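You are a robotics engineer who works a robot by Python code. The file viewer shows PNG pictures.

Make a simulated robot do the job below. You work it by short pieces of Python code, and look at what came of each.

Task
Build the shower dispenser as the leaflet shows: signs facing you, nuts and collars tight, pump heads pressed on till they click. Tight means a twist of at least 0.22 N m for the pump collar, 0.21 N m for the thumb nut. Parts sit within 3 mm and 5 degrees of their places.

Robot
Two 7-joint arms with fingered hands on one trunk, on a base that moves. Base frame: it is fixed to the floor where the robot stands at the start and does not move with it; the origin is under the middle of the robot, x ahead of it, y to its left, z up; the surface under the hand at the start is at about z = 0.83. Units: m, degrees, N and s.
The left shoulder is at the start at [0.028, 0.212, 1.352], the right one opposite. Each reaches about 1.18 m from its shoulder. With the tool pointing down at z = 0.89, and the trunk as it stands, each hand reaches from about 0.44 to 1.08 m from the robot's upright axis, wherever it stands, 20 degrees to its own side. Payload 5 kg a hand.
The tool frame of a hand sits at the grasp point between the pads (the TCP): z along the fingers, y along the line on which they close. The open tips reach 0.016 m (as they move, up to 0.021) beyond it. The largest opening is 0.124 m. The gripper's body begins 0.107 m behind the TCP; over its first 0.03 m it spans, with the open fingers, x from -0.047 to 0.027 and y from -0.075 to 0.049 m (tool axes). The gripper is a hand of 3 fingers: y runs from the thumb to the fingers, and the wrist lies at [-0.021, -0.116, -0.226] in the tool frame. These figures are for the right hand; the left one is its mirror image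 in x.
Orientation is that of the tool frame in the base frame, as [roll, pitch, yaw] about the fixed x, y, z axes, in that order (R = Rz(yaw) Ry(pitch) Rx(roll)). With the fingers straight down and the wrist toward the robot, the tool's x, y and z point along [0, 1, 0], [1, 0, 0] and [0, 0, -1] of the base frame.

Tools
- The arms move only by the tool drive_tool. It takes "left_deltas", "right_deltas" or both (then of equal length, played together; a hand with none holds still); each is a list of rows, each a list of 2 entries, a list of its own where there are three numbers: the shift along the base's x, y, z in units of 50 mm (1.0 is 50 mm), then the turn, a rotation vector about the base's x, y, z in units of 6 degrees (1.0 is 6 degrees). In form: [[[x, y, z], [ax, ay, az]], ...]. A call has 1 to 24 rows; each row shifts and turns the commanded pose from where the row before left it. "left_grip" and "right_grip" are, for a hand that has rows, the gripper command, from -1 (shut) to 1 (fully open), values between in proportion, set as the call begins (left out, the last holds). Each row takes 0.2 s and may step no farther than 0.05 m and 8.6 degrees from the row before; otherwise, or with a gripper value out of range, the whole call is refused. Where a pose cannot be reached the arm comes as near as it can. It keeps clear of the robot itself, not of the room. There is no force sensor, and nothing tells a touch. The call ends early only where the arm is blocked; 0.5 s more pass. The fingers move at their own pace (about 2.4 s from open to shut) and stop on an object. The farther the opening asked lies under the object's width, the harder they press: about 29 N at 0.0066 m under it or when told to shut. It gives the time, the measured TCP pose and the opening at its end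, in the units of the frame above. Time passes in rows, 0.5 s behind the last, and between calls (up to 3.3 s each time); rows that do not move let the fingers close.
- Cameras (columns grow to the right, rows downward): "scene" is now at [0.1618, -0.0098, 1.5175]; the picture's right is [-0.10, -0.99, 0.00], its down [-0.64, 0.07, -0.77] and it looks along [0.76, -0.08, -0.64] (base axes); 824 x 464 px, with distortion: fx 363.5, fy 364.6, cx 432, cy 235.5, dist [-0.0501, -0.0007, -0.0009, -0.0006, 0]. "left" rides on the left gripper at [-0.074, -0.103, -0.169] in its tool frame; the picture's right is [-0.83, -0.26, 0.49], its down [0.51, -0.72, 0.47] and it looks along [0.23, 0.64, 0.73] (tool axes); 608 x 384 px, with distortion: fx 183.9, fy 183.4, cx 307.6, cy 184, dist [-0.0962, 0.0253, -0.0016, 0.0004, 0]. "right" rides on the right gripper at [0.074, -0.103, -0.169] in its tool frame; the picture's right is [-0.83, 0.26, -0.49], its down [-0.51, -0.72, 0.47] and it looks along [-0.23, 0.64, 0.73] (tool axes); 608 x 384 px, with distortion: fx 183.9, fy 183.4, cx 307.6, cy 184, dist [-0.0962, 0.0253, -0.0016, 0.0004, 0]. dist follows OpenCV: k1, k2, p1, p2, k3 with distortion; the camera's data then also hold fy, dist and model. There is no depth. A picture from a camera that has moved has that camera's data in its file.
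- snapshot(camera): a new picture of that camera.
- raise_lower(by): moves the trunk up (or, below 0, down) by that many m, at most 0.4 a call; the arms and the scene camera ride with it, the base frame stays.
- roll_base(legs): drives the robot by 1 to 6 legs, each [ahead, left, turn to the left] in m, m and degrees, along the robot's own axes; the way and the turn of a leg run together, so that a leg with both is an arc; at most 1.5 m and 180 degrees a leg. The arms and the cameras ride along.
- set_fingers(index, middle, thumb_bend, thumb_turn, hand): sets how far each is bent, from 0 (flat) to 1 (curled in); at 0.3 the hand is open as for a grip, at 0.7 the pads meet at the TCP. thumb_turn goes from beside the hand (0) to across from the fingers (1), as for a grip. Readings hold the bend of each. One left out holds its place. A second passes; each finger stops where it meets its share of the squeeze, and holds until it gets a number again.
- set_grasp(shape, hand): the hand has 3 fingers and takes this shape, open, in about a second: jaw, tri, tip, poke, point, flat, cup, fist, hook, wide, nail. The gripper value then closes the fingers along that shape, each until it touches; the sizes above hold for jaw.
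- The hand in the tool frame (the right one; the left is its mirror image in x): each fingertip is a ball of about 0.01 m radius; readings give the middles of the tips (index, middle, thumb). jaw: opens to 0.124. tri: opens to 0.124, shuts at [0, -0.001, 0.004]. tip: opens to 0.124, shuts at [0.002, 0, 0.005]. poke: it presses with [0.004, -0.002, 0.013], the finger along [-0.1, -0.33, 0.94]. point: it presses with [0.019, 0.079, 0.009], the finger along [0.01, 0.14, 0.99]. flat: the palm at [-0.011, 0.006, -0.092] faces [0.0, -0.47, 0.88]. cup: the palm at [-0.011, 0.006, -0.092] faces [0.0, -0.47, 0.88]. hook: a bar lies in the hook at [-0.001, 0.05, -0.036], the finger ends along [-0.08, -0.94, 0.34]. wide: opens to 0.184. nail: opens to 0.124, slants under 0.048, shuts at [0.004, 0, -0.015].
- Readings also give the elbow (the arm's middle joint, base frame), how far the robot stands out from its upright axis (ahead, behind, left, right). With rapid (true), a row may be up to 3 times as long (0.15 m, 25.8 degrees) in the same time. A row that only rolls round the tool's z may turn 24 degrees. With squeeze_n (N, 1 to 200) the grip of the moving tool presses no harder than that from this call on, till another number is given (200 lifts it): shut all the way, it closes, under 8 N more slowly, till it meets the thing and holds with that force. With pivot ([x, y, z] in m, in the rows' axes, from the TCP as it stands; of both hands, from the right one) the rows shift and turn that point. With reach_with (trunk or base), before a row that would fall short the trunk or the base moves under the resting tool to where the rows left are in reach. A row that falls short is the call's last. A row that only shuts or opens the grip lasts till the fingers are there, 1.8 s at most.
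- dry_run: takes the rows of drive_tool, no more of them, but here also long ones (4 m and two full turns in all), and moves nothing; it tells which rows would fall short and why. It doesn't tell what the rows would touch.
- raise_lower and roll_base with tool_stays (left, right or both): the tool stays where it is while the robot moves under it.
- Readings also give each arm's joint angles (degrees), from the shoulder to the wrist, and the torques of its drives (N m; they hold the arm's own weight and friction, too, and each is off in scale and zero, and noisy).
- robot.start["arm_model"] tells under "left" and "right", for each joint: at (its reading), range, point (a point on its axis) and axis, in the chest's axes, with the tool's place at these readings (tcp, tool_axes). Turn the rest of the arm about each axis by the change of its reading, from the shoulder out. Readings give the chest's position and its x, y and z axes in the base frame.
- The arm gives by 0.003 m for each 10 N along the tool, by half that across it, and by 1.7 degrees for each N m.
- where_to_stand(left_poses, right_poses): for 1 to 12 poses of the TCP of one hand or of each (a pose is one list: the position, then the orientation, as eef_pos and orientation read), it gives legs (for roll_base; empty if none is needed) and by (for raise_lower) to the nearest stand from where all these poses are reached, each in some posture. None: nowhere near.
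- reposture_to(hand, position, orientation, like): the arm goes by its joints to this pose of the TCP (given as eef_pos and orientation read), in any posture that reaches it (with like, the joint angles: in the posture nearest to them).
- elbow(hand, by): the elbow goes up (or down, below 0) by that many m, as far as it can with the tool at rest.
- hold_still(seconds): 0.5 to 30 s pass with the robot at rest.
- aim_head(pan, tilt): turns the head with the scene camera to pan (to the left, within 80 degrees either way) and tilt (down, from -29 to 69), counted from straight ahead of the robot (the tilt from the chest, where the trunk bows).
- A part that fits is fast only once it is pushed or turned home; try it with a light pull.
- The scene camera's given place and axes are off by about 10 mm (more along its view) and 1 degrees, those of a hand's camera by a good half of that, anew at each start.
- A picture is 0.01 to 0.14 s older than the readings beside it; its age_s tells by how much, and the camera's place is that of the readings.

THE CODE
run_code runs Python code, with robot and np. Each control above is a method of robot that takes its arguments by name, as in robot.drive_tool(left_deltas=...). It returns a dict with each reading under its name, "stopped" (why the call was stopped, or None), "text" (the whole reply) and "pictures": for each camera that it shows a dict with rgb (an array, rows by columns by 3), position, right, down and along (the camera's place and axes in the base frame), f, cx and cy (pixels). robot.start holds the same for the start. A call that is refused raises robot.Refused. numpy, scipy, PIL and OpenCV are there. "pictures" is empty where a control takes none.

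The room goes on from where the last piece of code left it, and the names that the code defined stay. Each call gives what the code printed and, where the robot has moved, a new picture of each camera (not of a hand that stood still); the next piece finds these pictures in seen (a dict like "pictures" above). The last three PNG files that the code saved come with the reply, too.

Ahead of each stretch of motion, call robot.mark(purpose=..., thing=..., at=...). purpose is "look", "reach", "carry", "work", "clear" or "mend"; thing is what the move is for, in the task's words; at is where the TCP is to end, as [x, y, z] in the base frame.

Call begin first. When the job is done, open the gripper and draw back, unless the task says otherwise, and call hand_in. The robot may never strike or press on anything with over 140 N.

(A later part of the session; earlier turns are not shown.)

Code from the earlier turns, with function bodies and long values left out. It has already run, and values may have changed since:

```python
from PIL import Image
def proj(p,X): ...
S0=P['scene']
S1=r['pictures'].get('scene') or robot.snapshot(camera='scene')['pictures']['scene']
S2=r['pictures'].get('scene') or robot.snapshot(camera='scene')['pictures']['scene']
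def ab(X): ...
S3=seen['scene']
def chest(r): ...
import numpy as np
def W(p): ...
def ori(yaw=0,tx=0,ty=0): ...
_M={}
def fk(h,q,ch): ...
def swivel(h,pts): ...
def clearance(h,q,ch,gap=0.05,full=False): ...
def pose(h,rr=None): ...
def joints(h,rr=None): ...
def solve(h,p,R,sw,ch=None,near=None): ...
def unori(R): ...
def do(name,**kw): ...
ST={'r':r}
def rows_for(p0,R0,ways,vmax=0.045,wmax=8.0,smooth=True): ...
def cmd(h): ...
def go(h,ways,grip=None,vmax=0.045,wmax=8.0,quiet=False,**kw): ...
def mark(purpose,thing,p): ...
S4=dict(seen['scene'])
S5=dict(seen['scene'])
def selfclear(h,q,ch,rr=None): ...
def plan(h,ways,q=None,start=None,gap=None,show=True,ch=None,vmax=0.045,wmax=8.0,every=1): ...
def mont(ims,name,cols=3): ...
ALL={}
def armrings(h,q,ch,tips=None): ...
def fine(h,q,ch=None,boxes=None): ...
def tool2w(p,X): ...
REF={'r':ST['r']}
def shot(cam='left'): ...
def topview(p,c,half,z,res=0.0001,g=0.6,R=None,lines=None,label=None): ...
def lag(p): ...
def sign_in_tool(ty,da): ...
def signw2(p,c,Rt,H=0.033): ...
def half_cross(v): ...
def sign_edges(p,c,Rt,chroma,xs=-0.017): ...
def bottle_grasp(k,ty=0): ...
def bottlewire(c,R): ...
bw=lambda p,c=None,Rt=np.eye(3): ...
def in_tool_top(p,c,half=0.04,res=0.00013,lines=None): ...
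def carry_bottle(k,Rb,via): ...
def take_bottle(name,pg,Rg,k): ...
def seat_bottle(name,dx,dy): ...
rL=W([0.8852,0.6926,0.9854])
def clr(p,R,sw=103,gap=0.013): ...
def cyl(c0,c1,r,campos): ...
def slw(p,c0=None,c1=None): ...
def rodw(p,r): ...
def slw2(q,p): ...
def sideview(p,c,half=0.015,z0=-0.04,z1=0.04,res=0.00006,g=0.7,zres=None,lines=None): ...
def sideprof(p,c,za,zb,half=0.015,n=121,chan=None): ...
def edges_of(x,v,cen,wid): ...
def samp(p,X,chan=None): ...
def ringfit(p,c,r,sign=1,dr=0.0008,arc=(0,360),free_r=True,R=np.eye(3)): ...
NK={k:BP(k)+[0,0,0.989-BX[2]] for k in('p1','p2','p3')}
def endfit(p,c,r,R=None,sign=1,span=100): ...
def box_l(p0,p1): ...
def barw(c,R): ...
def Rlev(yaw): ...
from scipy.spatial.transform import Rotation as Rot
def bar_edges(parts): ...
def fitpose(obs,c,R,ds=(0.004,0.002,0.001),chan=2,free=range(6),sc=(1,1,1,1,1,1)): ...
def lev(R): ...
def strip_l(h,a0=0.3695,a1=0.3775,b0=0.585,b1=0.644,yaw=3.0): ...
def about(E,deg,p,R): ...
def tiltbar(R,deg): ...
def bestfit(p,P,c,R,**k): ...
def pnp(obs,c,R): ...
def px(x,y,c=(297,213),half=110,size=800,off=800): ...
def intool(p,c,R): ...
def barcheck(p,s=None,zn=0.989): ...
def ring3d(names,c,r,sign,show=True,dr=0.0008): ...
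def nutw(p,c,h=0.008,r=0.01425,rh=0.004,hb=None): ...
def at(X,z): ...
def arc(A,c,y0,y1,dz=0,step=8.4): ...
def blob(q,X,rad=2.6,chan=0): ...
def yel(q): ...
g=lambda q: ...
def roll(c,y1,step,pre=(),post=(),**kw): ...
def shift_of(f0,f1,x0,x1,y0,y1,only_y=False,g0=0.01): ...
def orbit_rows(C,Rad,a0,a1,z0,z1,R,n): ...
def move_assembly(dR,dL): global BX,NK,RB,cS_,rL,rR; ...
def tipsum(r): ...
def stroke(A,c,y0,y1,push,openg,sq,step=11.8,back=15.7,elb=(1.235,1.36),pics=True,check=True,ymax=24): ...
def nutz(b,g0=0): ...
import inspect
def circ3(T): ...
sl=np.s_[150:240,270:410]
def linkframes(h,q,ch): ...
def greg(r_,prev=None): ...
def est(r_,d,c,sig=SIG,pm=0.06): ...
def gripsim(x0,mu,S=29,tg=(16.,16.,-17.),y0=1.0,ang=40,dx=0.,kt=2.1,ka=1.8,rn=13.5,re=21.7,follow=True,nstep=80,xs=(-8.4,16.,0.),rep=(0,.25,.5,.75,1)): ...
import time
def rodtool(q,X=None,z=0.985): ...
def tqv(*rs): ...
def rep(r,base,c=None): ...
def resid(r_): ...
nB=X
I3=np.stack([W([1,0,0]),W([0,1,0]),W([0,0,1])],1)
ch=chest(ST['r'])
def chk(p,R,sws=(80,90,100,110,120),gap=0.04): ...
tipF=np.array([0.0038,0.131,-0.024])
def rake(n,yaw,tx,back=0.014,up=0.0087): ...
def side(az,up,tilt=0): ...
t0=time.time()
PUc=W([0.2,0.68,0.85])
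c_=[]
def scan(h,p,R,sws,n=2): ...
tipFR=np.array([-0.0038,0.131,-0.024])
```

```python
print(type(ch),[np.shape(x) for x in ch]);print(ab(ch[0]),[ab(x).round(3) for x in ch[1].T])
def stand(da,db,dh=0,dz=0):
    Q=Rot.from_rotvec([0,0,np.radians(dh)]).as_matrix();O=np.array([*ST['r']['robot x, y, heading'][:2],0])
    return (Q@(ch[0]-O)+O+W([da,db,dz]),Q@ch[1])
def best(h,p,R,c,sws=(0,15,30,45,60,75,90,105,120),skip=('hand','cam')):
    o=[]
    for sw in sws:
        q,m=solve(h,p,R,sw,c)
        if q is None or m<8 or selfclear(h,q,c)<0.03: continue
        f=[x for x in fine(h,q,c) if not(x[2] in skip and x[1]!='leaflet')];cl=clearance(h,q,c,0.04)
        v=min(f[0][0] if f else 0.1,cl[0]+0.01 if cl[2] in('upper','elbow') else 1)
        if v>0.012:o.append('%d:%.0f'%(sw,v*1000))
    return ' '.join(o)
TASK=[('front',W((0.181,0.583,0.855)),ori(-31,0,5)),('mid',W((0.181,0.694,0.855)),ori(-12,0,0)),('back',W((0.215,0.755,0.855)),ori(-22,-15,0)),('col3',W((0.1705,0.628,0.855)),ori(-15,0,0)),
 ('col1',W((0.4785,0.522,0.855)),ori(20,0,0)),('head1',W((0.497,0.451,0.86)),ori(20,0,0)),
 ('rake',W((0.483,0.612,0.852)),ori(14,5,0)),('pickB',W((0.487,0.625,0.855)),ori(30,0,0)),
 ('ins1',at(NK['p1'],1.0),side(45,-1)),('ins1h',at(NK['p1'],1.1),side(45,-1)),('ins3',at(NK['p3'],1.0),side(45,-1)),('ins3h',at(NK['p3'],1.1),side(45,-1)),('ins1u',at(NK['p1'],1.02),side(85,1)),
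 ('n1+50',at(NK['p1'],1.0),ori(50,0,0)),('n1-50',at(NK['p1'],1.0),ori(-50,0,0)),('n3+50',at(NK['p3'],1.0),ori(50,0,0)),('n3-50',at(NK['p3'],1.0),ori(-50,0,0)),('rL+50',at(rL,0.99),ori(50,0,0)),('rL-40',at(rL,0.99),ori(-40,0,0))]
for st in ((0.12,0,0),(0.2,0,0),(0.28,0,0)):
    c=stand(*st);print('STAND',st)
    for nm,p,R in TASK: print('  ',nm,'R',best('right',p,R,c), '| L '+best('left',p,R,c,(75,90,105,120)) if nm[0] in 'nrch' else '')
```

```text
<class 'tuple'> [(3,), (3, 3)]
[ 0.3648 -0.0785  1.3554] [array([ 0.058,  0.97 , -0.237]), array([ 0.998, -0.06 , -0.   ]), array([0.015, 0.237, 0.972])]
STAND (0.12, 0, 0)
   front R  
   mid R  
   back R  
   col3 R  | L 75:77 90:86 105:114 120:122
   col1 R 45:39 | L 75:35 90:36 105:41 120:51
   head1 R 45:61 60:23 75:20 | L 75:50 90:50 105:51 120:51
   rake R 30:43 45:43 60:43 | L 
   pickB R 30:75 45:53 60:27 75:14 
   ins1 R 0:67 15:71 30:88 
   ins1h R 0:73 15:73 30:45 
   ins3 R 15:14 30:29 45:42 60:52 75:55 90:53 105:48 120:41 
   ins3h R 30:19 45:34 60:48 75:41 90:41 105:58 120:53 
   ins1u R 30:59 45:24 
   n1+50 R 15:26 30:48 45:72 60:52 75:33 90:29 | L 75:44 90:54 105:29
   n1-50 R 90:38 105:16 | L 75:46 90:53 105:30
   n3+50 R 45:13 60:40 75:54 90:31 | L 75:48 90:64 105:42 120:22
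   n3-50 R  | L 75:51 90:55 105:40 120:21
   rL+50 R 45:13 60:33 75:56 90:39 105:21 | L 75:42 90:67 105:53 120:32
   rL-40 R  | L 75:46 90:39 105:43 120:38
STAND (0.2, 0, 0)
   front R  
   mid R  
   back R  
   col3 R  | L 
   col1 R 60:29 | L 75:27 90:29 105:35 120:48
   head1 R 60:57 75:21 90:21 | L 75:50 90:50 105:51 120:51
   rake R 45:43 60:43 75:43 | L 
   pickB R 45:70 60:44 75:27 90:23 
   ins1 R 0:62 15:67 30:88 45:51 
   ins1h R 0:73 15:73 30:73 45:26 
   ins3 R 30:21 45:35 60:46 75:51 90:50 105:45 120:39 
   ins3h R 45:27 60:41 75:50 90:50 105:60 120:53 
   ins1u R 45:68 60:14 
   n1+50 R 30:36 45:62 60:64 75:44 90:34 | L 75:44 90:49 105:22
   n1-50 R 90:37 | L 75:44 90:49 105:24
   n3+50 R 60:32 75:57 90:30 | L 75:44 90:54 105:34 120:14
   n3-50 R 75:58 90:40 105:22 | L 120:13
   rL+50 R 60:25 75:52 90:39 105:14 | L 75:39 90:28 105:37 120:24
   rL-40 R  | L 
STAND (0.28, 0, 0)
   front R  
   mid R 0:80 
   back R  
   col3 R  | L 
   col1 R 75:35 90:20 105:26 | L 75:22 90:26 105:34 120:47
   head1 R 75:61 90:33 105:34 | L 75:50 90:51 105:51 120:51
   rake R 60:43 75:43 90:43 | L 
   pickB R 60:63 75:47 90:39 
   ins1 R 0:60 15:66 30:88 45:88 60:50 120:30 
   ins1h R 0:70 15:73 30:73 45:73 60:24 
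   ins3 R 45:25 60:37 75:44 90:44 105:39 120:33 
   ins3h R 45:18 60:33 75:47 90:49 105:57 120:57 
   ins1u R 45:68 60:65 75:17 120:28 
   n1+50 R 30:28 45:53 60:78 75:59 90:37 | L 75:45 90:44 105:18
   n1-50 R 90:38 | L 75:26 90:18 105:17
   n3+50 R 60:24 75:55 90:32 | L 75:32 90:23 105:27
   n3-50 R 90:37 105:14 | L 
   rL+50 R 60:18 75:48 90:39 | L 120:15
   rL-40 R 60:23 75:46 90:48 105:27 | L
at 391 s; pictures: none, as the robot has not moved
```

```python
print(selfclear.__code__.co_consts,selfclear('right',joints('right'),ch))
def scan(h,p,R,sws,c,n=2):
    o=[]
    for sw in sws:
        q,m=solve(h,p,R,sw,c)
        if q is None: continue
        f=fine(h,q,c);o.append('sw%d m%d %s self %.2f elb %s q %s'%(sw,m,' '.join('%.3f:%s/%s'%(x[0],x[1][:5],x[2][:4]) for x in f[:n]),selfclear(h,q,c),ab(fk(h,q,c)[0][3]).round(2),q.round()))
    return o
for st in ((0.2,0,0),(0.25,-0.08,0),(0.25,0,-20),(0.25,0,15)):
    c=stand(*st);print('STAND',st)
    for nm,p,R in TASK[:3]: print(nm,*scan('right',p,R,(-10,0,15,30),c),sep='\n   ')
```

```text
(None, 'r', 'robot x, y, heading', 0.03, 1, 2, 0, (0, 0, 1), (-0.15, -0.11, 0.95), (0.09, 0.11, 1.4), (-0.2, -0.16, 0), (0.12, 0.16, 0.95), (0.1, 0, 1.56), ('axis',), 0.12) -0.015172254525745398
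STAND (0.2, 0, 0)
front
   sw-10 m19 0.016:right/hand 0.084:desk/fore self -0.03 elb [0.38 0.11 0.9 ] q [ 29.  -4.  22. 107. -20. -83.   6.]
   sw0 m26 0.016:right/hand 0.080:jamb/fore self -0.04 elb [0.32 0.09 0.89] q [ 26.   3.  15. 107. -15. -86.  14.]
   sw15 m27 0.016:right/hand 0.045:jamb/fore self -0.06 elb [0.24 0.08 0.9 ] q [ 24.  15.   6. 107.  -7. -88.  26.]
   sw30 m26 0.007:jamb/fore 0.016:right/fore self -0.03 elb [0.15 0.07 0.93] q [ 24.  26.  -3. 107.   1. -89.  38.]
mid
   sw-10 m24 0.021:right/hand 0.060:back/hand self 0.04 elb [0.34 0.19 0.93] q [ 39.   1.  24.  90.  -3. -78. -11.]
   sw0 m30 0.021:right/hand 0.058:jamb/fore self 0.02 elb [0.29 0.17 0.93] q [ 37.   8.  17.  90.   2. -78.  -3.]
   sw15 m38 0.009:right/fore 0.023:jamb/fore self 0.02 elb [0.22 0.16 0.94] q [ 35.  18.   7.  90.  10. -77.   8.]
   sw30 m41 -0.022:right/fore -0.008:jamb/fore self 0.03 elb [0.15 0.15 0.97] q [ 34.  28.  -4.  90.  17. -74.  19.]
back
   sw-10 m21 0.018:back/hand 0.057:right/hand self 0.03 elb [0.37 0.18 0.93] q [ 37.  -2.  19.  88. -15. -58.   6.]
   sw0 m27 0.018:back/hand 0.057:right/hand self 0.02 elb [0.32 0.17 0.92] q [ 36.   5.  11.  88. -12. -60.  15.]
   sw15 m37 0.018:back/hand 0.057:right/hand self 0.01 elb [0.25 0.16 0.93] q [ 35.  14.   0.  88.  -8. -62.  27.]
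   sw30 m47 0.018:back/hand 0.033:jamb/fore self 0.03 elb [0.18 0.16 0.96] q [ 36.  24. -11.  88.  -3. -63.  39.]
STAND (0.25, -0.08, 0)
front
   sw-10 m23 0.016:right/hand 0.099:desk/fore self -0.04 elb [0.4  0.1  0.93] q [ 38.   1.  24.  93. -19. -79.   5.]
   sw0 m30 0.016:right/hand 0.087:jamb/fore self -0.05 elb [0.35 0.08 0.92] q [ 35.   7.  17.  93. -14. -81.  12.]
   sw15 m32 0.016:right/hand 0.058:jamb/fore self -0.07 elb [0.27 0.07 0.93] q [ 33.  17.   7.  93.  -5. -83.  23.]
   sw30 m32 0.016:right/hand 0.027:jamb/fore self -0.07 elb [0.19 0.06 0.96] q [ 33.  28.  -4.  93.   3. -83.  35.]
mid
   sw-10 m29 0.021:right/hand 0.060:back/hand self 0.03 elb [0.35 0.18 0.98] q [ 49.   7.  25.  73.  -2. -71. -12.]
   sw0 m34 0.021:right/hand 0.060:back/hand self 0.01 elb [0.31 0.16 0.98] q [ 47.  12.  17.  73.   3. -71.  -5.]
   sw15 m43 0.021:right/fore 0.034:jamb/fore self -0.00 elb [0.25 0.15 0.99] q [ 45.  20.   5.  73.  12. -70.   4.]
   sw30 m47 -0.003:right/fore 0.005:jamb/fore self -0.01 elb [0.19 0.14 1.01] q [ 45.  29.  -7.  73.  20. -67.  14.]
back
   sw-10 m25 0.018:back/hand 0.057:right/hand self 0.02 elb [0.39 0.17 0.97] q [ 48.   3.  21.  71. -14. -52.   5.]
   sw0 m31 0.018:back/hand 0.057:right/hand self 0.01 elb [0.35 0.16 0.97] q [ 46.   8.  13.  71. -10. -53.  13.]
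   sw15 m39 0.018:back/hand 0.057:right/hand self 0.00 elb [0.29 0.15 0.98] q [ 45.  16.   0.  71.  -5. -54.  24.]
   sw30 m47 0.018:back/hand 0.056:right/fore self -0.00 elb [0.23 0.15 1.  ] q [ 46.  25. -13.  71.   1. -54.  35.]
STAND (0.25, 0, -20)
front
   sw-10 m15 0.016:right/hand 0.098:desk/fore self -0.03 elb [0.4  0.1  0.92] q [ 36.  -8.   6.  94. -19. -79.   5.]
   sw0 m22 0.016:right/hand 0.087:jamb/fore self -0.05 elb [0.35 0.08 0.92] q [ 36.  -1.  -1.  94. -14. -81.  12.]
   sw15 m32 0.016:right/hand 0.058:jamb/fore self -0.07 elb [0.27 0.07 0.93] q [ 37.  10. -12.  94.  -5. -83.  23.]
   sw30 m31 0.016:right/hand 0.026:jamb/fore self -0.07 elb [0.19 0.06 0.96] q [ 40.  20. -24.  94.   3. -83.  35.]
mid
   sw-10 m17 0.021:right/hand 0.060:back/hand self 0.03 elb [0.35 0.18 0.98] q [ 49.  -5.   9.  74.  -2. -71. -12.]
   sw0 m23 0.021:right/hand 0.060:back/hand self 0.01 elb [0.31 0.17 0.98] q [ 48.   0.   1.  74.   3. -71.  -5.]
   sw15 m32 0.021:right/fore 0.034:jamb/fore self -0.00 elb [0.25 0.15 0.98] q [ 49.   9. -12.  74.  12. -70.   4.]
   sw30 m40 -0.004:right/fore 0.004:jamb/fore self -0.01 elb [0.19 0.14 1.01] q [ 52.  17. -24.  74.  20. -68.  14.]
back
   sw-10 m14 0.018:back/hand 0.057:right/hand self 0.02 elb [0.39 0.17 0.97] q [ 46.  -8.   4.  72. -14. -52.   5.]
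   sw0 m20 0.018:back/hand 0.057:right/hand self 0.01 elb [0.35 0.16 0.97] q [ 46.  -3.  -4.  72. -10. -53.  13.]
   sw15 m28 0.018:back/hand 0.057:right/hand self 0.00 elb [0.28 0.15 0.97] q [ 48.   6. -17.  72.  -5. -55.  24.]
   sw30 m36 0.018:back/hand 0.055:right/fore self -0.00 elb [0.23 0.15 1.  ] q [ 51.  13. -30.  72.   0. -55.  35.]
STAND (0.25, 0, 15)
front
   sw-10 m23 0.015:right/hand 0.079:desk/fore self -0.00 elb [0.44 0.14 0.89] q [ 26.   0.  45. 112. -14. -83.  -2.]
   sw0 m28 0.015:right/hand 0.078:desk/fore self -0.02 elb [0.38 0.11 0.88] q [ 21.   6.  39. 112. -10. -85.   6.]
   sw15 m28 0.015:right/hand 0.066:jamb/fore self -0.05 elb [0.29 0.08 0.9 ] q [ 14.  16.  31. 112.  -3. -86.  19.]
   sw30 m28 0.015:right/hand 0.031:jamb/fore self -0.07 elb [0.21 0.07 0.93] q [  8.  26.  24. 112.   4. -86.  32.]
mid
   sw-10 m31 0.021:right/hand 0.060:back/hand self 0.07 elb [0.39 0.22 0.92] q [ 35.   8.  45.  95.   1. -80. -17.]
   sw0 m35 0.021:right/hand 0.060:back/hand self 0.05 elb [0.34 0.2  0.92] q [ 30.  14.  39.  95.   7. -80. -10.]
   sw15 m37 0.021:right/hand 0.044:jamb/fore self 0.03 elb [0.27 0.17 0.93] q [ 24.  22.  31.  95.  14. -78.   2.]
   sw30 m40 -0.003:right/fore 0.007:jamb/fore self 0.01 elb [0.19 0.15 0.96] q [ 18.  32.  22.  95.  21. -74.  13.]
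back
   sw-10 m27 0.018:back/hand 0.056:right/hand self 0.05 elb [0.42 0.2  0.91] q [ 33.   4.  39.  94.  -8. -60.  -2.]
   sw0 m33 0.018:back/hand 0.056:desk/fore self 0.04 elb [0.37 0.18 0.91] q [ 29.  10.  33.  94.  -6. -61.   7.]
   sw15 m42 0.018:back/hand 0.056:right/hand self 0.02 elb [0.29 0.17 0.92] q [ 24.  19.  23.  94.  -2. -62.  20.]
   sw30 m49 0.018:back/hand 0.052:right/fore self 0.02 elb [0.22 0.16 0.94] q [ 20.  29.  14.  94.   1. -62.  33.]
at 391 s; pictures: none, as the robot has not moved
```

```python
def selfc(h,q,c):
    r0=ST['r'];x,y,hd=r0['robot x, y, heading'];ch0=chest(r0);dh=np.degrees(np.arctan2(c[1][1,1],c[1][0,1])-np.arctan2(ch0[1][1,1],ch0[1][0,1]))
    Q=Rot.from_rotvec([0,0,np.radians(dh)]).as_matrix();O=c[0]-Q@(ch0[0]-np.array([x,y,0]))
    ST['r']=dict(r0,**{'robot x, y, heading':[O[0],O[1],hd+dh]})
    try: return selfclear(h,q,c)
    finally: ST['r']=r0
exec(inspect.getsource(best).replace('selfclear(h,q,c)<0.03','selfc(h,q,c)<0.02').replace('sws=(0,15','sws=(-15,0,15'))
for st in ((0.12,0,0),(0.18,0,0),(0.26,0,0),(0.2,0,-20)):
    c=stand(*st);print('STAND',st)
    for nm,p,R in TASK: print('  ',nm,'R',best('right',p,R,c), '| L '+best('left',p,R,c,(75,90,105,120)) if nm[0] in 'nrch' else '')
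```

```text
STAND (0.12, 0, 0)
   front R 15:21 
   mid R -15:75 0:21 
   back R 0:64 15:45 
   col3 R  | L 75:77 90:86 105:114 120:122
   col1 R 15:86 30:86 45:39 | L 75:35 90:36 105:41 120:51
   head1 R 15:61 30:61 45:61 60:23 75:20 | L 75:50 90:50 105:51 120:51
   rake R 15:43 30:43 45:43 60:43 | L 
   pickB R 15:75 30:75 45:53 60:27 75:14 
   ins1 R -15:71 0:67 15:71 30:88 
   ins1h R 0:73 15:73 30:45 
   ins3 R 15:14 30:29 45:42 60:52 75:55 90:53 105:48 120:41 
   ins3h R 30:19 45:34 60:48 75:41 90:41 105:58 120:53 
   ins1u R 15:47 30:59 45:24 
   n1+50 R 15:26 30:48 45:72 60:52 75:33 90:29 | L 75:44 90:54 105:29
   n1-50 R 90:38 105:16 | L 75:46 90:53 105:30
   n3+50 R 45:13 60:40 75:54 90:31 | L 75:48 90:64 105:42 120:22
   n3-50 R  | L 75:51 90:55 105:40 120:21
   rL+50 R 45:13 60:33 75:56 90:39 105:21 | L 75:42 90:67 105:53 120:32
   rL-40 R  | L 75:46 90:39 105:43 120:38
STAND (0.18, 0, 0)
   front R 15:39 
   mid R -15:89 0:53 
   back R -15:71 0:65 15:69 30:24 
   col3 R 0:33 | L 
   col1 R 15:86 30:86 45:66 60:22 | L 75:29 90:31 105:36 120:48
   head1 R 15:61 30:61 45:61 60:45 75:20 90:20 | L 75:50 90:50 105:51 120:51
   rake R 15:43 30:43 45:43 60:43 75:43 | L 
   pickB R 15:75 30:75 45:64 60:39 75:23 
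   ins1 R -15:64 0:63 15:68 30:88 45:39 
   ins1h R -15:61 0:73 15:73 30:73 45:15 
   ins3 R 30:24 45:37 60:48 75:52 90:51 105:46 120:39 
   ins3h R 30:13 45:29 60:43 75:48 90:47 105:60 120:53 
   ins1u R 15:45 30:57 45:57 
   n1+50 R 15:15 30:39 45:64 60:61 75:40 90:34 | L 75:43 90:50 105:24
   n1-50 R 90:37 | L 75:45 90:50 105:25
   n3+50 R 60:34 75:57 90:30 | L 75:45 90:59 105:36 120:15
   n3-50 R  | L 75:21 105:15 120:15
   rL+50 R 60:26 75:53 90:39 105:15 | L 75:39 90:38 105:47 120:26
   rL-40 R  | L 120:19
STAND (0.26, 0, 0)
   front R 15:62 30:28 
   mid R -15:96 0:74 15:39 
   back R -15:75 0:69 15:76 30:52 45:15 
   col3 R -15:81 0:52 15:19 | L 
   col1 R 15:86 30:86 45:86 60:63 75:24 90:17 105:25 | L 75:23 90:26 105:34 120:47
   head1 R 15:61 30:61 45:61 60:61 75:53 90:26 105:32 | L 75:50 90:51 105:51 120:51
   rake R 15:43 30:43 45:43 60:43 75:43 | L 
   pickB R 15:75 30:75 45:75 60:57 75:41 90:35 
   ins1 R -15:44 0:60 15:66 30:88 45:88 60:37 120:25 
   ins1h R -15:42 0:73 15:73 30:73 45:62 
   ins3 R 30:14 45:28 60:40 75:46 90:46 105:41 120:34 
   ins3h R 45:21 60:35 75:49 90:50 105:58 120:56 
   ins1u R 15:43 30:55 45:68 60:51 120:24 
   n1+50 R 30:29 45:56 60:78 75:55 90:37 | L 75:45 90:45 105:19
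   n1-50 R 90:38 | L 75:35 90:26 105:19
   n3+50 R 60:26 75:56 90:32 | L 75:39 90:30 105:28
   n3-50 R 90:37 105:16 | L 
   rL+50 R 60:20 75:49 90:39 | L 120:17
   rL-40 R 60:25 75:47 90:49 105:29 120:13 | L 
STAND (0.2, 0, -20)
   front R 15:45 
   mid R -15:84 0:52 
   back R -15:100 0:100 15:77 30:40 
   col3 R -15:62 0:33 | L 75:64 90:71 105:102 120:95
   col1 R 30:86 45:86 60:52 75:21 90:17 105:26 | L 105:15 120:33
   head1 R 30:61 45:61 60:61 75:43 90:26 105:34 | L 75:45 90:46 105:51 120:46
   rake R 15:43 30:43 45:43 60:43 75:43 90:43 | L 
   pickB R 0:75 15:75 30:75 45:75 60:56 75:44 90:39 
   ins1 R 0:87 15:88 30:88 45:88 60:88 75:25 105:17 120:42 
   ins1h R 0:73 15:73 30:73 45:73 60:28 120:16 
   ins3 R 45:17 60:25 75:30 90:30 105:25 120:17 
   ins3h R 45:15 60:29 75:39 90:44 105:53 120:56 
   ins1u R 0:54 15:58 30:68 45:68 60:63 75:26 120:36 
   n1+50 R 30:37 45:59 60:78 75:63 90:42 105:18 | L 90:42
   n1-50 R  | L 75:35 90:23 105:15
   n3+50 R  | L 75:39 90:27 105:25
   n3-50 R  | L 
   rL+50 R  | L 75:15
   rL-40 R  | L
at 391 s; pictures: none, as the robot has not moved
```

```python
pc,Rc=cmd('left');y0=unori(Rc)[0]
ways=[(pc,Rc,2),(pc+[0,0,0.03],Rc,2),(W([0.57,0.60,1.04]),ori(-15,0,0)),(W([0.50,0.42,1.0]),ori(-5,-5,0)),(W([0.54,0.26,0.90]),ori(-10,-15,0)),(W([0.62,0.21,0.76]),ori(-15,-15,0))]
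qe=plan('left',ways,gap=0.04,every=2)
for sw in (15,25,35):
    q,m=solve('left',*ways[-1][:2],sw);print(sw,m,q.round(),ab(fk('left',q,ch)[0][3]).round(2),clearance('left',q,ch),selfclear('left',q,ch))
print([(k,ab(v['position']).round(2).tolist(),ab(v['along']).round(2).tolist()) for k,v in ALL.items() if k[0]=='S'][:12])
mont([S0['rgb'],S1['rgb'],S2['rgb'],S3['rgb'],S4['rgb'],S5['rgb']],'a.png',2)
```

```text
0 [0.638 0.689 0.989] elb [0.94 0.22 1.26] sw 86 lim j4 53 (0.058, 'leaflet', 'fore') self 0.34
2 [0.638 0.689 1.004] elb [0.95 0.22 1.26] sw 86 lim j4 53 (0.068, 'back', 'hand') self 0.34
4 [0.615 0.659 1.026] elb [0.95 0.21 1.27] sw 86 lim j4 45 (0.049, 'upshelf', 'wrist') self 0.34
6 [0.57 0.6  1.04] elb [0.96 0.21 1.27] sw 85 lim j4 32 (0.024, 'leaflet', 'hand') self 0.34
8 [0.542 0.528 1.024] elb [0.97 0.19 1.26] sw 85 lim j4 20 (0.02, 'leaflet', 'hand') self 0.32
10 [0.514 0.456 1.008] elb [0.97 0.18 1.24] sw 84 lim j4 9 (0.047, 'leaflet', 'hand') self 0.26
12 [0.508 0.388 0.98 ] elb [0.98 0.16 1.21] sw 84 lim j4 1 (0.068, 'leaflet', 'tip') self 0.18
14 [0.524 0.324 0.94 ] elb [1.  0.1 1.2] sw 88 lim j4 -4 (0.081, 'leaflet', 'tip') self 0.12
16 [0.54 0.26 0.9 ] elb [1.02 0.04 1.19] sw 95 lim j4 -6 (0.103, 'leftwall', 'elbow') self 0.06
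18 [0.58  0.235 0.83 ] elb [ 1.03 -0.    1.21] sw 111 lim j4 2 (0.084, 'leaflet', 'tip') self 0.01
20 [0.62 0.21 0.76] elb [ 1.03 -0.02  1.21] sw 130 lim j4 11 (0.086, 'leftwall', 'elbow') self 0.01
rows 21 worst (-0.0, 'leaflet', 'hand') joint margin -6 q end [  46.   75. -106.  133.  -44.  -53.  104.]
15 11.070823275776519 [-26. -11.  22. 133.  45. -56. -54.] [ 0.48 -0.34  0.97] (0.057, 'opp', 'elbow') -0.07672723844908397
25 11.070823275776519 [-29.  -3.  17. 133.  43. -49. -45.] [ 0.55 -0.37  0.98] (0.041, 'opp', 'elbow') -0.021133431466787707
35 11.070823275776519 [-31.   6.  12. 133.  40. -43. -35.] [ 0.61 -0.38  0.99] (0.04, 'opp', 'elbow') 0.009591850336736246
[('S10', [0.38, 0.07, 1.5], [0.13, 0.66, -0.74]), ('S11', [0.38, 0.07, 1.5], [0.13, 0.66, -0.74]), ('S12', [0.38, 0.07, 1.5], [0.13, 0.66, -0.74]), ('S13', [0.38, 0.07, 1.5], [0.13, 0.66, -0.74]), ('S14', [0.38, 0.07, 1.5], [0.13, 0.66, -0.74]), ('S15', [0.38, 0.07, 1.5], [0.13, 0.66, -0.74]), ('S16', [0.38, 0.07, 1.5], [0.13, 0.66, -0.74]), ('S17', [0.38, 0.07, 1.5], [0.13, 0.66, -0.74]), ('S18', [0.38, 0.07, 1.5], [0.13, 0.66, -0.74]), ('S19', [0.38, 0.07, 1.5], [0.13, 0.66, -0.74]), ('S20', [0.38, 0.07, 1.5], [0.13, 0.66, -0.74]), ('S21', [0.38, 0.07, 1.5], [0.13, 0.66, -0.74])]
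at 391 s; pictures: a.png
```

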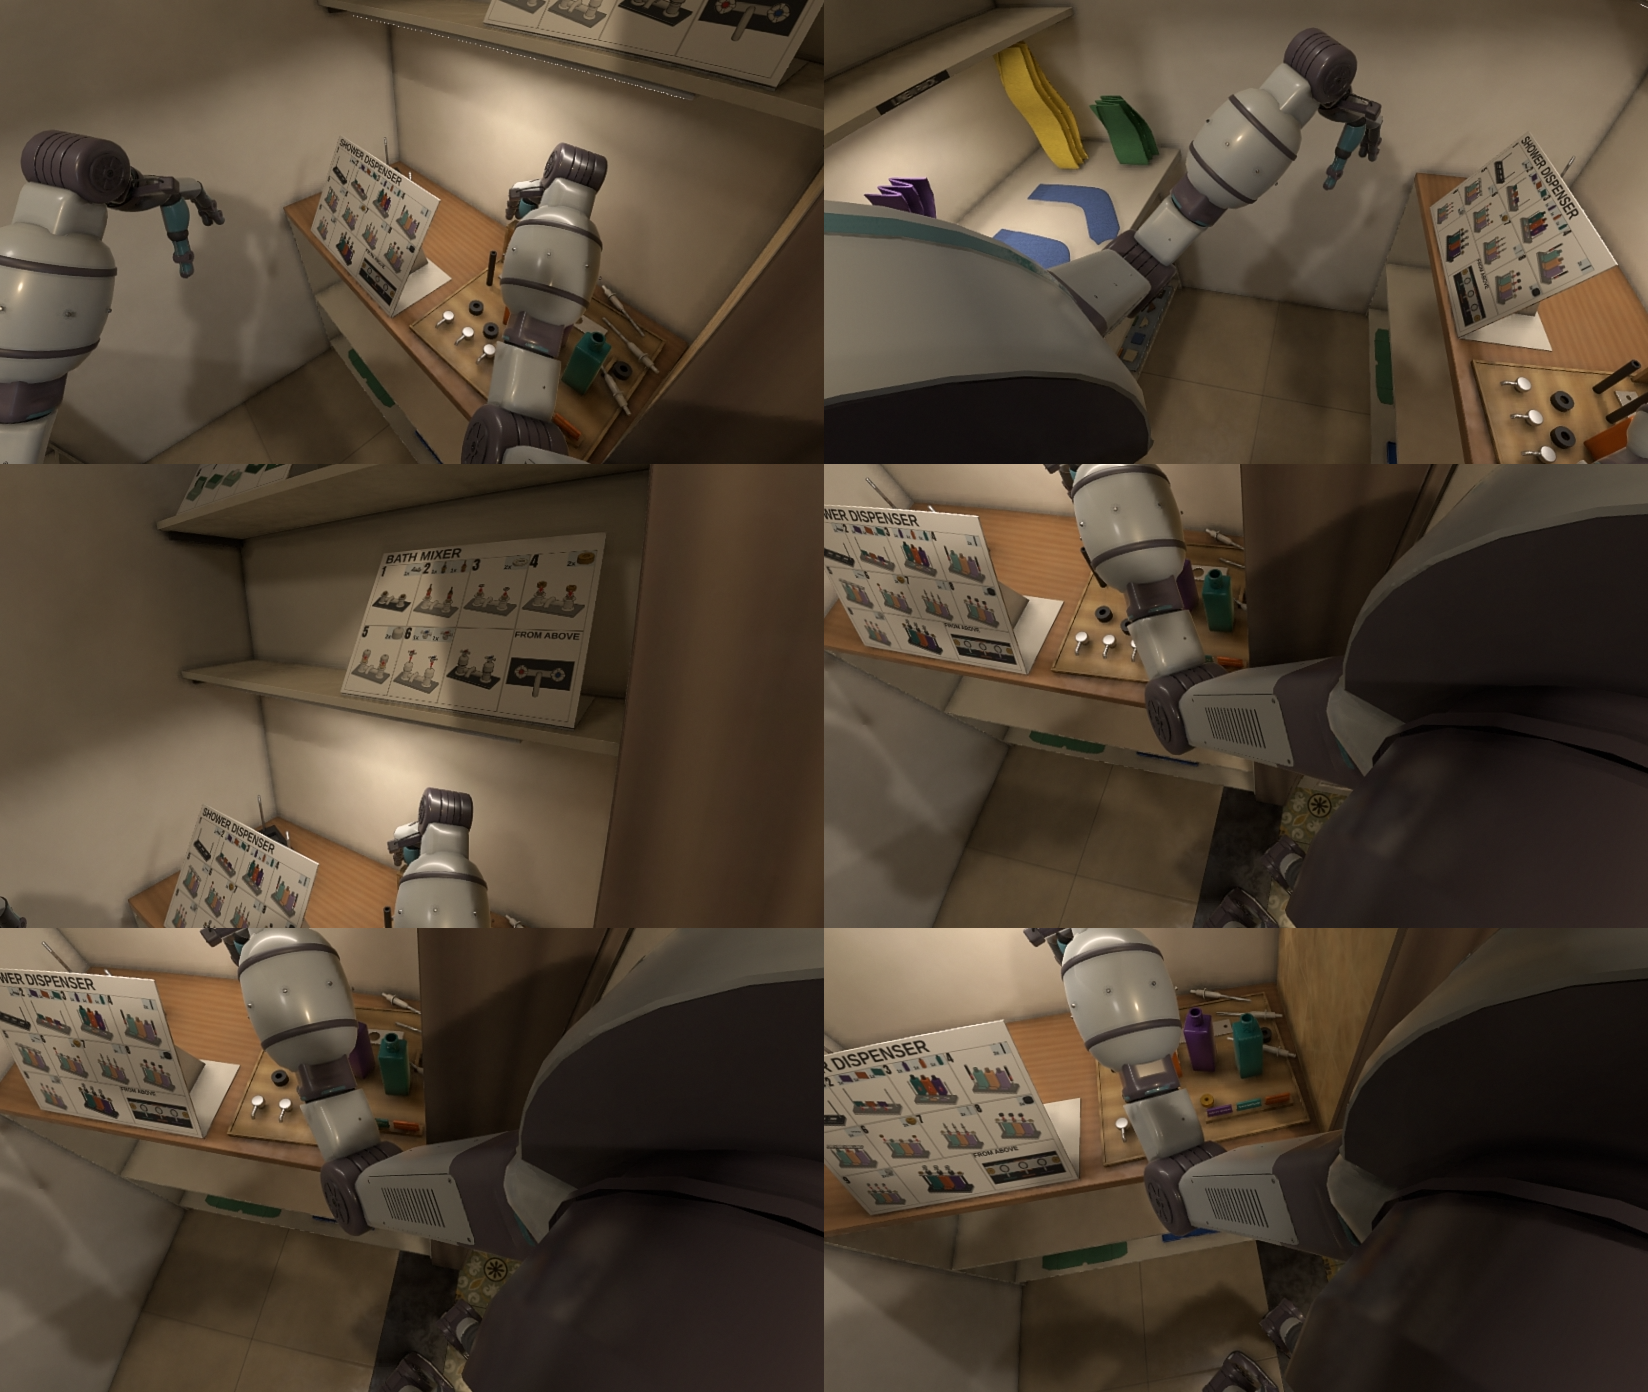

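```python
cN_=stand(0.24,0,0)
def jpath(h,q0,q1,c=None,n=12,show=True):
    c=c or ch;w=(9,)
    for k in range(n+1):
        q=q0+(q1-q0)*k/n;pts,_,t,R=fk(h,q,c);cl=clearance(h,q,c,0.04);w=min(w,cl)
        if show: print('  ',k,ab(t).round(3),np.round(unori(R)),'elb',ab(pts[3]).round(2),cl,'self %.2f'%selfc(h,q,c))
    return w
ways=[(pc,Rc,2),(pc+[0,0,0.03],Rc,2),(W([0.55,0.635,1.04]),ori(-20,0,0)),(W([0.47,0.55,1.03]),ori(-12,-3,0)),(W([0.45,0.45,1.02]),ori(-8,-12,0))]
qe=plan('left',ways,gap=0.04,every=2)
res=[]
for a_ in (0.50,0.56,0.62):
  for z in (0.55,0.66,0.8):
    for yaw in (-40,-20,0):
      for tx in (5,-15):
        for sw in (20,30):
            p=W([a_,0.19,z]);R=ori(yaw,tx,0);q,m=solve('left',p,R,sw)
            if q is None or m<12: continue
            s_=selfclear('left',q,ch);cl=min(clearance('left',q,ch),clearance('left',q,cN_))
            if s_>-0.02 and cl[0]>0.04:
                w=jpath('left',qe,q,show=False);res.append((w[0],round(s_,3),cl,a_,z,yaw,tx,sw,q.round().tolist(),w))
for x in sorted(res,reverse=True)[:14]: print(*x)
```

```text
0 [0.638 0.689 0.989] elb [0.94 0.22 1.26] sw 86 lim j4 53 (0.058, 'leaflet', 'fore') self 0.34
2 [0.638 0.689 1.004] elb [0.95 0.22 1.26] sw 86 lim j4 53 (0.068, 'back', 'hand') self 0.34
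4 [0.609 0.671 1.026] elb [0.95 0.22 1.27] sw 85 lim j4 47 (0.047, 'upshelf', 'wrist') self 0.34
6 [0.55  0.635 1.04 ] elb [0.94 0.24 1.27] sw 84 lim j4 38 (0.047, 'upshelf', 'wrist') self 0.34
8 [0.497 0.578 1.033] elb [0.93 0.24 1.26] sw 83 lim j4 27 (0.055, 'leaflet', 'hand') self 0.33
10 [0.463 0.517 1.027] elb [0.93 0.24 1.24] sw 82 lim j4 17 (0.082, 'leaflet', 'hand') self 0.29
12 [0.45 0.45 1.02] elb [0.93 0.22 1.21] sw 81 lim j4 6 (0.111, 'leaflet', 'hand') self 0.22
rows 13 worst (0.044, 'upshelf', 'wrist') joint margin 6 q end [ 79.  49. -85. 138.  21. -82.  79.]
-0.006 -0.013 (0.087, 'desk', 'hand') 0.5 0.66 -40 5 20 [-18.0, 19.0, -14.0, 124.0, 21.0, -59.0, -26.0] (-0.006, 'desk', 'hand')
-0.011 -0.015 (0.062, 'opp', 'elbow') 0.62 0.66 -20 5 20 [-22.0, 3.0, 10.0, 124.0, 26.0, -61.0, -35.0] (-0.011, 'desk', 'hand')
-0.012 0.007 (0.048, 'opp', 'elbow') 0.56 0.66 -40 -15 30 [-26.0, 5.0, 10.0, 118.0, 59.0, -53.0, -71.0] (-0.012, 'desk', 'hand')
-0.013 -0.003 (0.087, 'desk', 'hand') 0.5 0.66 -40 5 30 [-15.0, 27.0, -20.0, 124.0, 20.0, -56.0, -16.0] (-0.013, 'desk', 'hand')
-0.013 -0.017 (0.084, 'opp', 'elbow') 0.62 0.66 -40 5 20 [-19.0, 3.0, 13.0, 122.0, 35.0, -72.0, -57.0] (-0.013, 'desk', 'hand')
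-0.014 0.005 (0.083, 'desk', 'hand') 0.56 0.66 0 5 30 [-21.0, 27.0, -18.0, 126.0, -6.0, -56.0, 32.0] (-0.014, 'desk', 'hand')
-0.016 0.007 (0.086, 'opp', 'elbow') 0.56 0.66 -40 5 30 [-20.0, 18.0, -5.0, 123.0, 30.0, -60.0, -35.0] (-0.016, 'desk', 'hand')
-0.017 0.003 (0.051, 'opp', 'elbow') 0.62 0.66 0 5 20 [-25.0, 6.0, 4.0, 125.0, 9.0, -55.0, -3.0] (-0.017, 'desk', 'hand')
-0.019 0.005 (0.08, 'opp', 'elbow') 0.56 0.66 -20 5 30 [-22.0, 21.0, -10.0, 125.0, 13.0, -54.0, -5.0] (-0.019, 'desk', 'hand')
-0.019 -0.007 (0.081, 'leftwall', 'elbow') 0.5 0.66 -20 5 30 [-14.0, 31.0, -28.0, 125.0, 1.0, -55.0, 19.0] (-0.019, 'desk', 'hand')
-0.025 0.024 (0.061, 'opp', 'elbow') 0.62 0.66 -20 5 30 [-23.0, 11.0, 5.0, 124.0, 25.0, -57.0, -25.0] (-0.025, 'desk', 'hand')
-0.025 0.007 (0.075, 'opp', 'elbow') 0.56 0.66 -40 5 20 [-20.0, 10.0, 0.0, 123.0, 30.0, -64.0, -44.0] (-0.025, 'desk', 'hand')
-0.026 -0.01 (0.07, 'opp', 'elbow') 0.56 0.66 0 5 20 [-23.0, 18.0, -12.0, 126.0, -4.0, -55.0, 21.0] (-0.026, 'desk', 'hand')
-0.027 0.048 (0.077, 'opp', 'elbow') 0.62 0.66 -40 5 30 [-20.0, 11.0, 8.0, 122.0, 37.0, -66.0, -49.0] (-0.027, 'desk', 'hand')
at 391 s; pictures: none, as the robot has not moved
```

```python
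P1=W([0.485,0.565,0.995]);R1=ori(12,2,0)
ways=[(pc,Rc,3),(pc+[0,0,0.028],Rc,1),(W([0.585,0.655,1.035]),ori(-15,0,0)),(W([0.52,0.605,1.025]),ori(3,1,0)),(P1,R1)]
qe=plan('left',ways,gap=0.045,every=2)
q125,m=solve('left',P1,R1,124);print(m,q125.round(),ab(fk('left',q125,ch)[0][3]).round(3),ab(fk('left',qe,ch)[0][3]).round(3),fine('left',q125,ch))
for yaw,tx,ty in ((12,5,-3),(18,2,-3)):
    R=ori(yaw,tx,ty);X=W([0.5135+0.013*np.sin(np.radians(yaw)),0.727+0.013*np.cos(np.radians(yaw)),0.863]);pr=X-R@tipF
    w2=[(W([0.478,0.535,0.94]),R),(pr+W([-0.008,-0.04,0.03]),R),(pr+[0,0,0.012],R),(pr,R)]
    q2=plan('left',w2,q=q125,start=(P1,R1),gap=0.04,every=9);print(ab(pr),fine('left',q2,ch),swivel('left',fk('left',q2,ch)[0]))
```

```text
0 [0.638 0.689 0.989] elb [0.94 0.22 1.26] sw 86 lim j4 53 (0.058, 'leaflet', 'fore') self 0.34
2 [0.638 0.689 0.989] elb [0.94 0.22 1.26] sw 86 lim j4 53 (0.058, 'leaflet', 'fore') self 0.34
4 [0.612 0.672 1.026] elb [0.95 0.22 1.27] sw 85 lim j4 46 (0.047, 'upshelf', 'wrist') self 0.34
6 [0.563 0.638 1.032] elb [0.94 0.24 1.27] sw 84 lim j4 37 (0.056, 'upshelf', 'wrist') self 0.33
8 [0.52  0.605 1.025] elb [0.91 0.26 1.25] sw 83 lim j4 32 (0.057, 'leaflet', 'hand') self 0.33
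10 [0.485 0.565 0.995] elb [0.89 0.27 1.23] sw 82 lim j4 28 (0.062, 'leaflet', 'hand') self 0.31
rows 11 worst (0.045, 'upshelf', 'wrist') joint margin 28 q end [ 85.  41. -83. 116.  40. -86.  83.]
14.143299104422454 [ 125.   30. -133.  116.   53.  -59.  110.] [0.819 0.322 1.482] [0.888 0.273 1.229] [(0.076, 'leaflet', 'hand'), (0.095, 'upshelf', 'fore'), (0.187, 'back', 'hand')]
0 [0.482 0.55  0.968] elb [0.81 0.33 1.47] sw 124 lim j3 13 (0.064, 'leaflet', 'hand') self 0.29
5 [0.486 0.611 0.85 ] elb [0.77 0.37 1.39] sw 127 lim j3 12 (0.015, 'leaflet', 'fore') self 0.29
rows 6 worst (0.015, 'leaflet', 'fore') joint margin 12 q end [ 111.   23. -135.   99.   50.  -53.  108.]
[0.4861 0.6105 0.8503] [(0.019, 'leaflet', 'fore'), (0.094, 'desk', 'hand'), (0.106, 'upshelf', 'fore')] 126.77132608610889
0 [0.482 0.55  0.968] elb [0.8  0.33 1.47] sw 124 lim j3 14 (0.066, 'leaflet', 'hand') self 0.29
5 [0.474 0.615 0.843] elb [0.75 0.38 1.37] sw 126 lim j3 12 (0.015, 'leaflet', 'fore') self 0.28
rows 6 worst (0.015, 'leaflet', 'fore') joint margin 12 q end [ 110.   20. -135.   98.   48.  -58.  116.]
[0.4744 0.6148 0.8434] [(0.018, 'leaflet', 'fore'), (0.09, 'desk', 'hand'), (0.115, 'upshelf', 'fore')] 126.06749209359742
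at 391 s; pictures: none, as the robot has not moved
```

```python
mark('clear','thumb nut',P1)
go('left',ways,grip=-0.36,quiet=True)
s=shot('scene');a_,b_=ALL['S64'],s
print('rod/base',shift_of(g(a_)[sl],g(b_)[sl],100,122,65,88),'leaflet',shift_of(g(a_)[sl],g(b_)[sl],30,80,58,85))
mark('reach','thumb nut',pr)
r=do('set_grasp',shape='flat',hand='left');print(r['left_fingertips'],r['left_bend'],r['left_elbow'])
r=do('elbow',hand='left',by=round(1.475-r['left_elbow'][2],3));print(r['stopped'],r['left_fingertips'],r['left_bend'],r['left_elbow'],joints('left'),swivel('left',fk('left',joints('left'),chest(r))[0]),r['clock'])
q=shot();s=shot('scene');print(q['name'],s['name'],ab(pose('left')[0]),unori(pose('left')[1]))
```

```text
rod/base [ 0.2504 -0.2244] leaflet [-0.1583  0.6208]
[[-0.0163, 0.1155, -0.0276], [0.015, 0.1243, -0.0167], [-0.0545, 0.0668, -0.0559]] [0.02, 0.04, 0.33, 0.2] [0.8892, 0.2665, 1.231]
None [[-0.0164, 0.1183, -0.0302], [0.0143, 0.1319, -0.024], [-0.0506, 0.069, -0.057]] [0.01, 0.0, 0.7, 0.0] [0.865, 0.194, 1.4659] [ 123.3   31.5 -130.7  116.1   51.9  -60.8  108.8] 121.6649540736674 398.5
L129 S70 [0.4852 0.5642 0.994 ] [12.39    1.9     0.3002]
at 398 s; pictures: scene, left
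```

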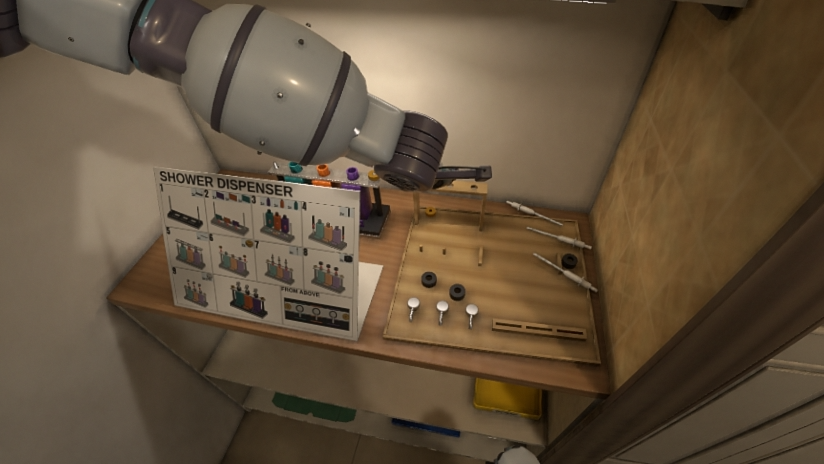

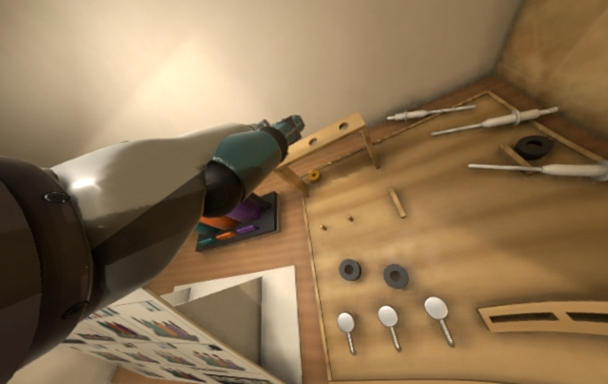

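```python
ch=chest(ST['r']);TF=np.array(ST['r']['left_fingertips'])
for k in ('L129',):
    c,r_,sc=ringfit(ALL[k],nB,0.004,sign=1,dr=0.0012);print(k,ab(c).round(4),round(r_*1000,1),round(sc,2))
def rakepose(n,R,rr=0.0205,z=0.861):
    a_,b_=R@TF[0],R@TF[1];m_=(a_+b_)/2;d=(b_-a_);d[2]=0;L=np.linalg.norm(d)/2;v=np.array([d[1],-d[0],0])/(2*L)
    if v@R[:,1]<0:v=-v
    X=at(n,z)+v*np.sqrt(rr**2-L**2);return X-m_,(b_-a_)[2],ab(v)
nB2=W([0.5142,0.7275,0.852])
for yaw,tx,ty in ((12,3,-12),(18,3,-12),(12,0,-11)):
    R=ori(yaw,tx,ty);pr,dz,v=rakepose(nB2,R)
    hb=np.array([ab(pr+R@np.array([x,0.045,z])) for x in (-0.027,0.04) for z in np.linspace(-0.14,-0.08,13)]);m_=hb[:,2]>0.948
    print(yaw,tx,ty,ab(pr).round(4),'dz %.4f'%dz,v.round(2),[ab(pr+R@t).round(4) for t in TF],'rack %.3f'%(0.687-hb[m_,1].max()))
    w2=[(W([0.487,0.53,0.935]),R),(pr+W([-0.008,-0.045,0.035]),R),(pr+[0,0,0.016],R)]
    q2=plan('left',w2,gap=0.04,every=9,show=False);print('  ',fine('left',q2,ch),swivel('left',fk('left',q2,ch)[0]))
    rows,poses=rows_for(*cmd('left'),w2,0.045,8.0);print([ab(p_+R_@TF[1]).round(3).tolist() for p_,R_ in poses])
```

```text
L129 [0.5152 0.7282 0.8522] 3.1 0.61
12 3 -12 [0.4922 0.6137 0.8413] dz -0.0004 [-0.2   0.98  0.  ] [array([0.4952, 0.7352, 0.8612]), array([0.5287, 0.742 , 0.8608]), array([0.447 , 0.6962, 0.8829])] rack 0.011
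rows 6 worst (0.028, 'leaflet', 'fore') joint margin 12 q end [ 112.   20. -135.   98.   52.  -61.  104.]
   [(0.03, 'leaflet', 'fore'), (0.097, 'desk', 'hand'), (0.101, 'upshelf', 'fore')] 127.37671745098199
[[0.525, 0.675, 0.985], [0.523, 0.658, 0.955], [0.522, 0.678, 0.925], [0.521, 0.697, 0.896], [0.525, 0.72, 0.886], [0.529, 0.742, 0.877]]
18 3 -12 [0.4804 0.6166 0.8413] dz -0.0004 [-0.1  1.   0. ] [array([0.4961, 0.7372, 0.8612]), array([0.5301, 0.7404, 0.8608]), array([0.4441, 0.7034, 0.8829])] rack 0.004
rows 6 worst (0.038, 'leaflet', 'fore') joint margin 13 q end [ 111.   17. -134.   96.   55.  -64.  107.]
   [(0.039, 'leaflet', 'fore'), (0.097, 'desk', 'hand'), (0.098, 'upshelf', 'fore')] 126.53407360403814
[[0.532, 0.673, 0.984], [0.537, 0.654, 0.955], [0.529, 0.675, 0.925], [0.522, 0.695, 0.896], [0.526, 0.718, 0.886], [0.53, 0.74, 0.877]]
12 0 -11 [0.492  0.615  0.8346] dz -0.0002 [-0.2   0.98  0.  ] [array([0.4952, 0.7352, 0.8611]), array([0.5287, 0.742 , 0.8609]), array([0.4471, 0.695 , 0.8809])] rack 0.017
rows 6 worst (0.021, 'leaflet', 'fore') joint margin 11 q end [ 111.   20. -136.   99.   47.  -62.  108.]
   [(0.024, 'leaflet', 'fore'), (0.094, 'desk', 'hand'), (0.113, 'upshelf', 'fore')] 127.20347572871913
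[[0.525, 0.674, 0.988], [0.524, 0.657, 0.961], [0.522, 0.677, 0.929], [0.521, 0.697, 0.896], [0.525, 0.72, 0.886], [0.529, 0.742, 0.877]]
at 398 s; pictures: none, as the robot has not moved
```

```python
Rk=ori(12,2,-12);pr,dz,v=rakepose(nB2,Rk)
w2=[(W([0.487,0.527,0.94]),Rk),(pr+W([-0.008,-0.045,0.035]),Rk),(pr+[0,0,0.014],Rk)]
go('left',w2,quiet=True,vmax=0.035);r=ST['r'];REF['r']=r;TF=np.array(r['left_fingertips'])
q=shot();s=shot('scene');print(r['stopped'],TF,r['left_bend'],[ab(tool2w(q,t)).round(4) for t in TF],fine('left',joints('left'),chest(r)),(ab(pose('left')[0]-cmd('left')[0])*1000).round(1))
c,r_,sc=ringfit(q,nB,0.004,sign=1,dr=0.0012);print(q['name'],ab(c).round(4),round(r_*1000,1),round(sc,2))
u=proj(q,nB).astype(int);Image.fromarray(q['rgb'][max(0,u[1]-70):u[1]+50,u[0]-70:u[0]+70]).resize((980,840),Image.LANCZOS).save('a.png')
```

```text
None [[-0.0164  0.1183 -0.0302]
 [ 0.0143  0.1319 -0.024 ]
 [-0.0506  0.069  -0.057 ]] [0.01, 0.0, 0.7, 0.0] [array([0.4953, 0.735 , 0.8739]), array([0.5288, 0.7417, 0.8737]), array([0.4469, 0.6958, 0.8948])] [(0.014, 'leaflet', 'fore'), (0.094, 'desk', 'hand'), (0.127, 'upshelf', 'fore')] [-1.7 -1.7  1.2]
L130 [0.5133 0.7243 0.8522] 2.7 0.2
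at 400 s; pictures: scene, left, a.png
```

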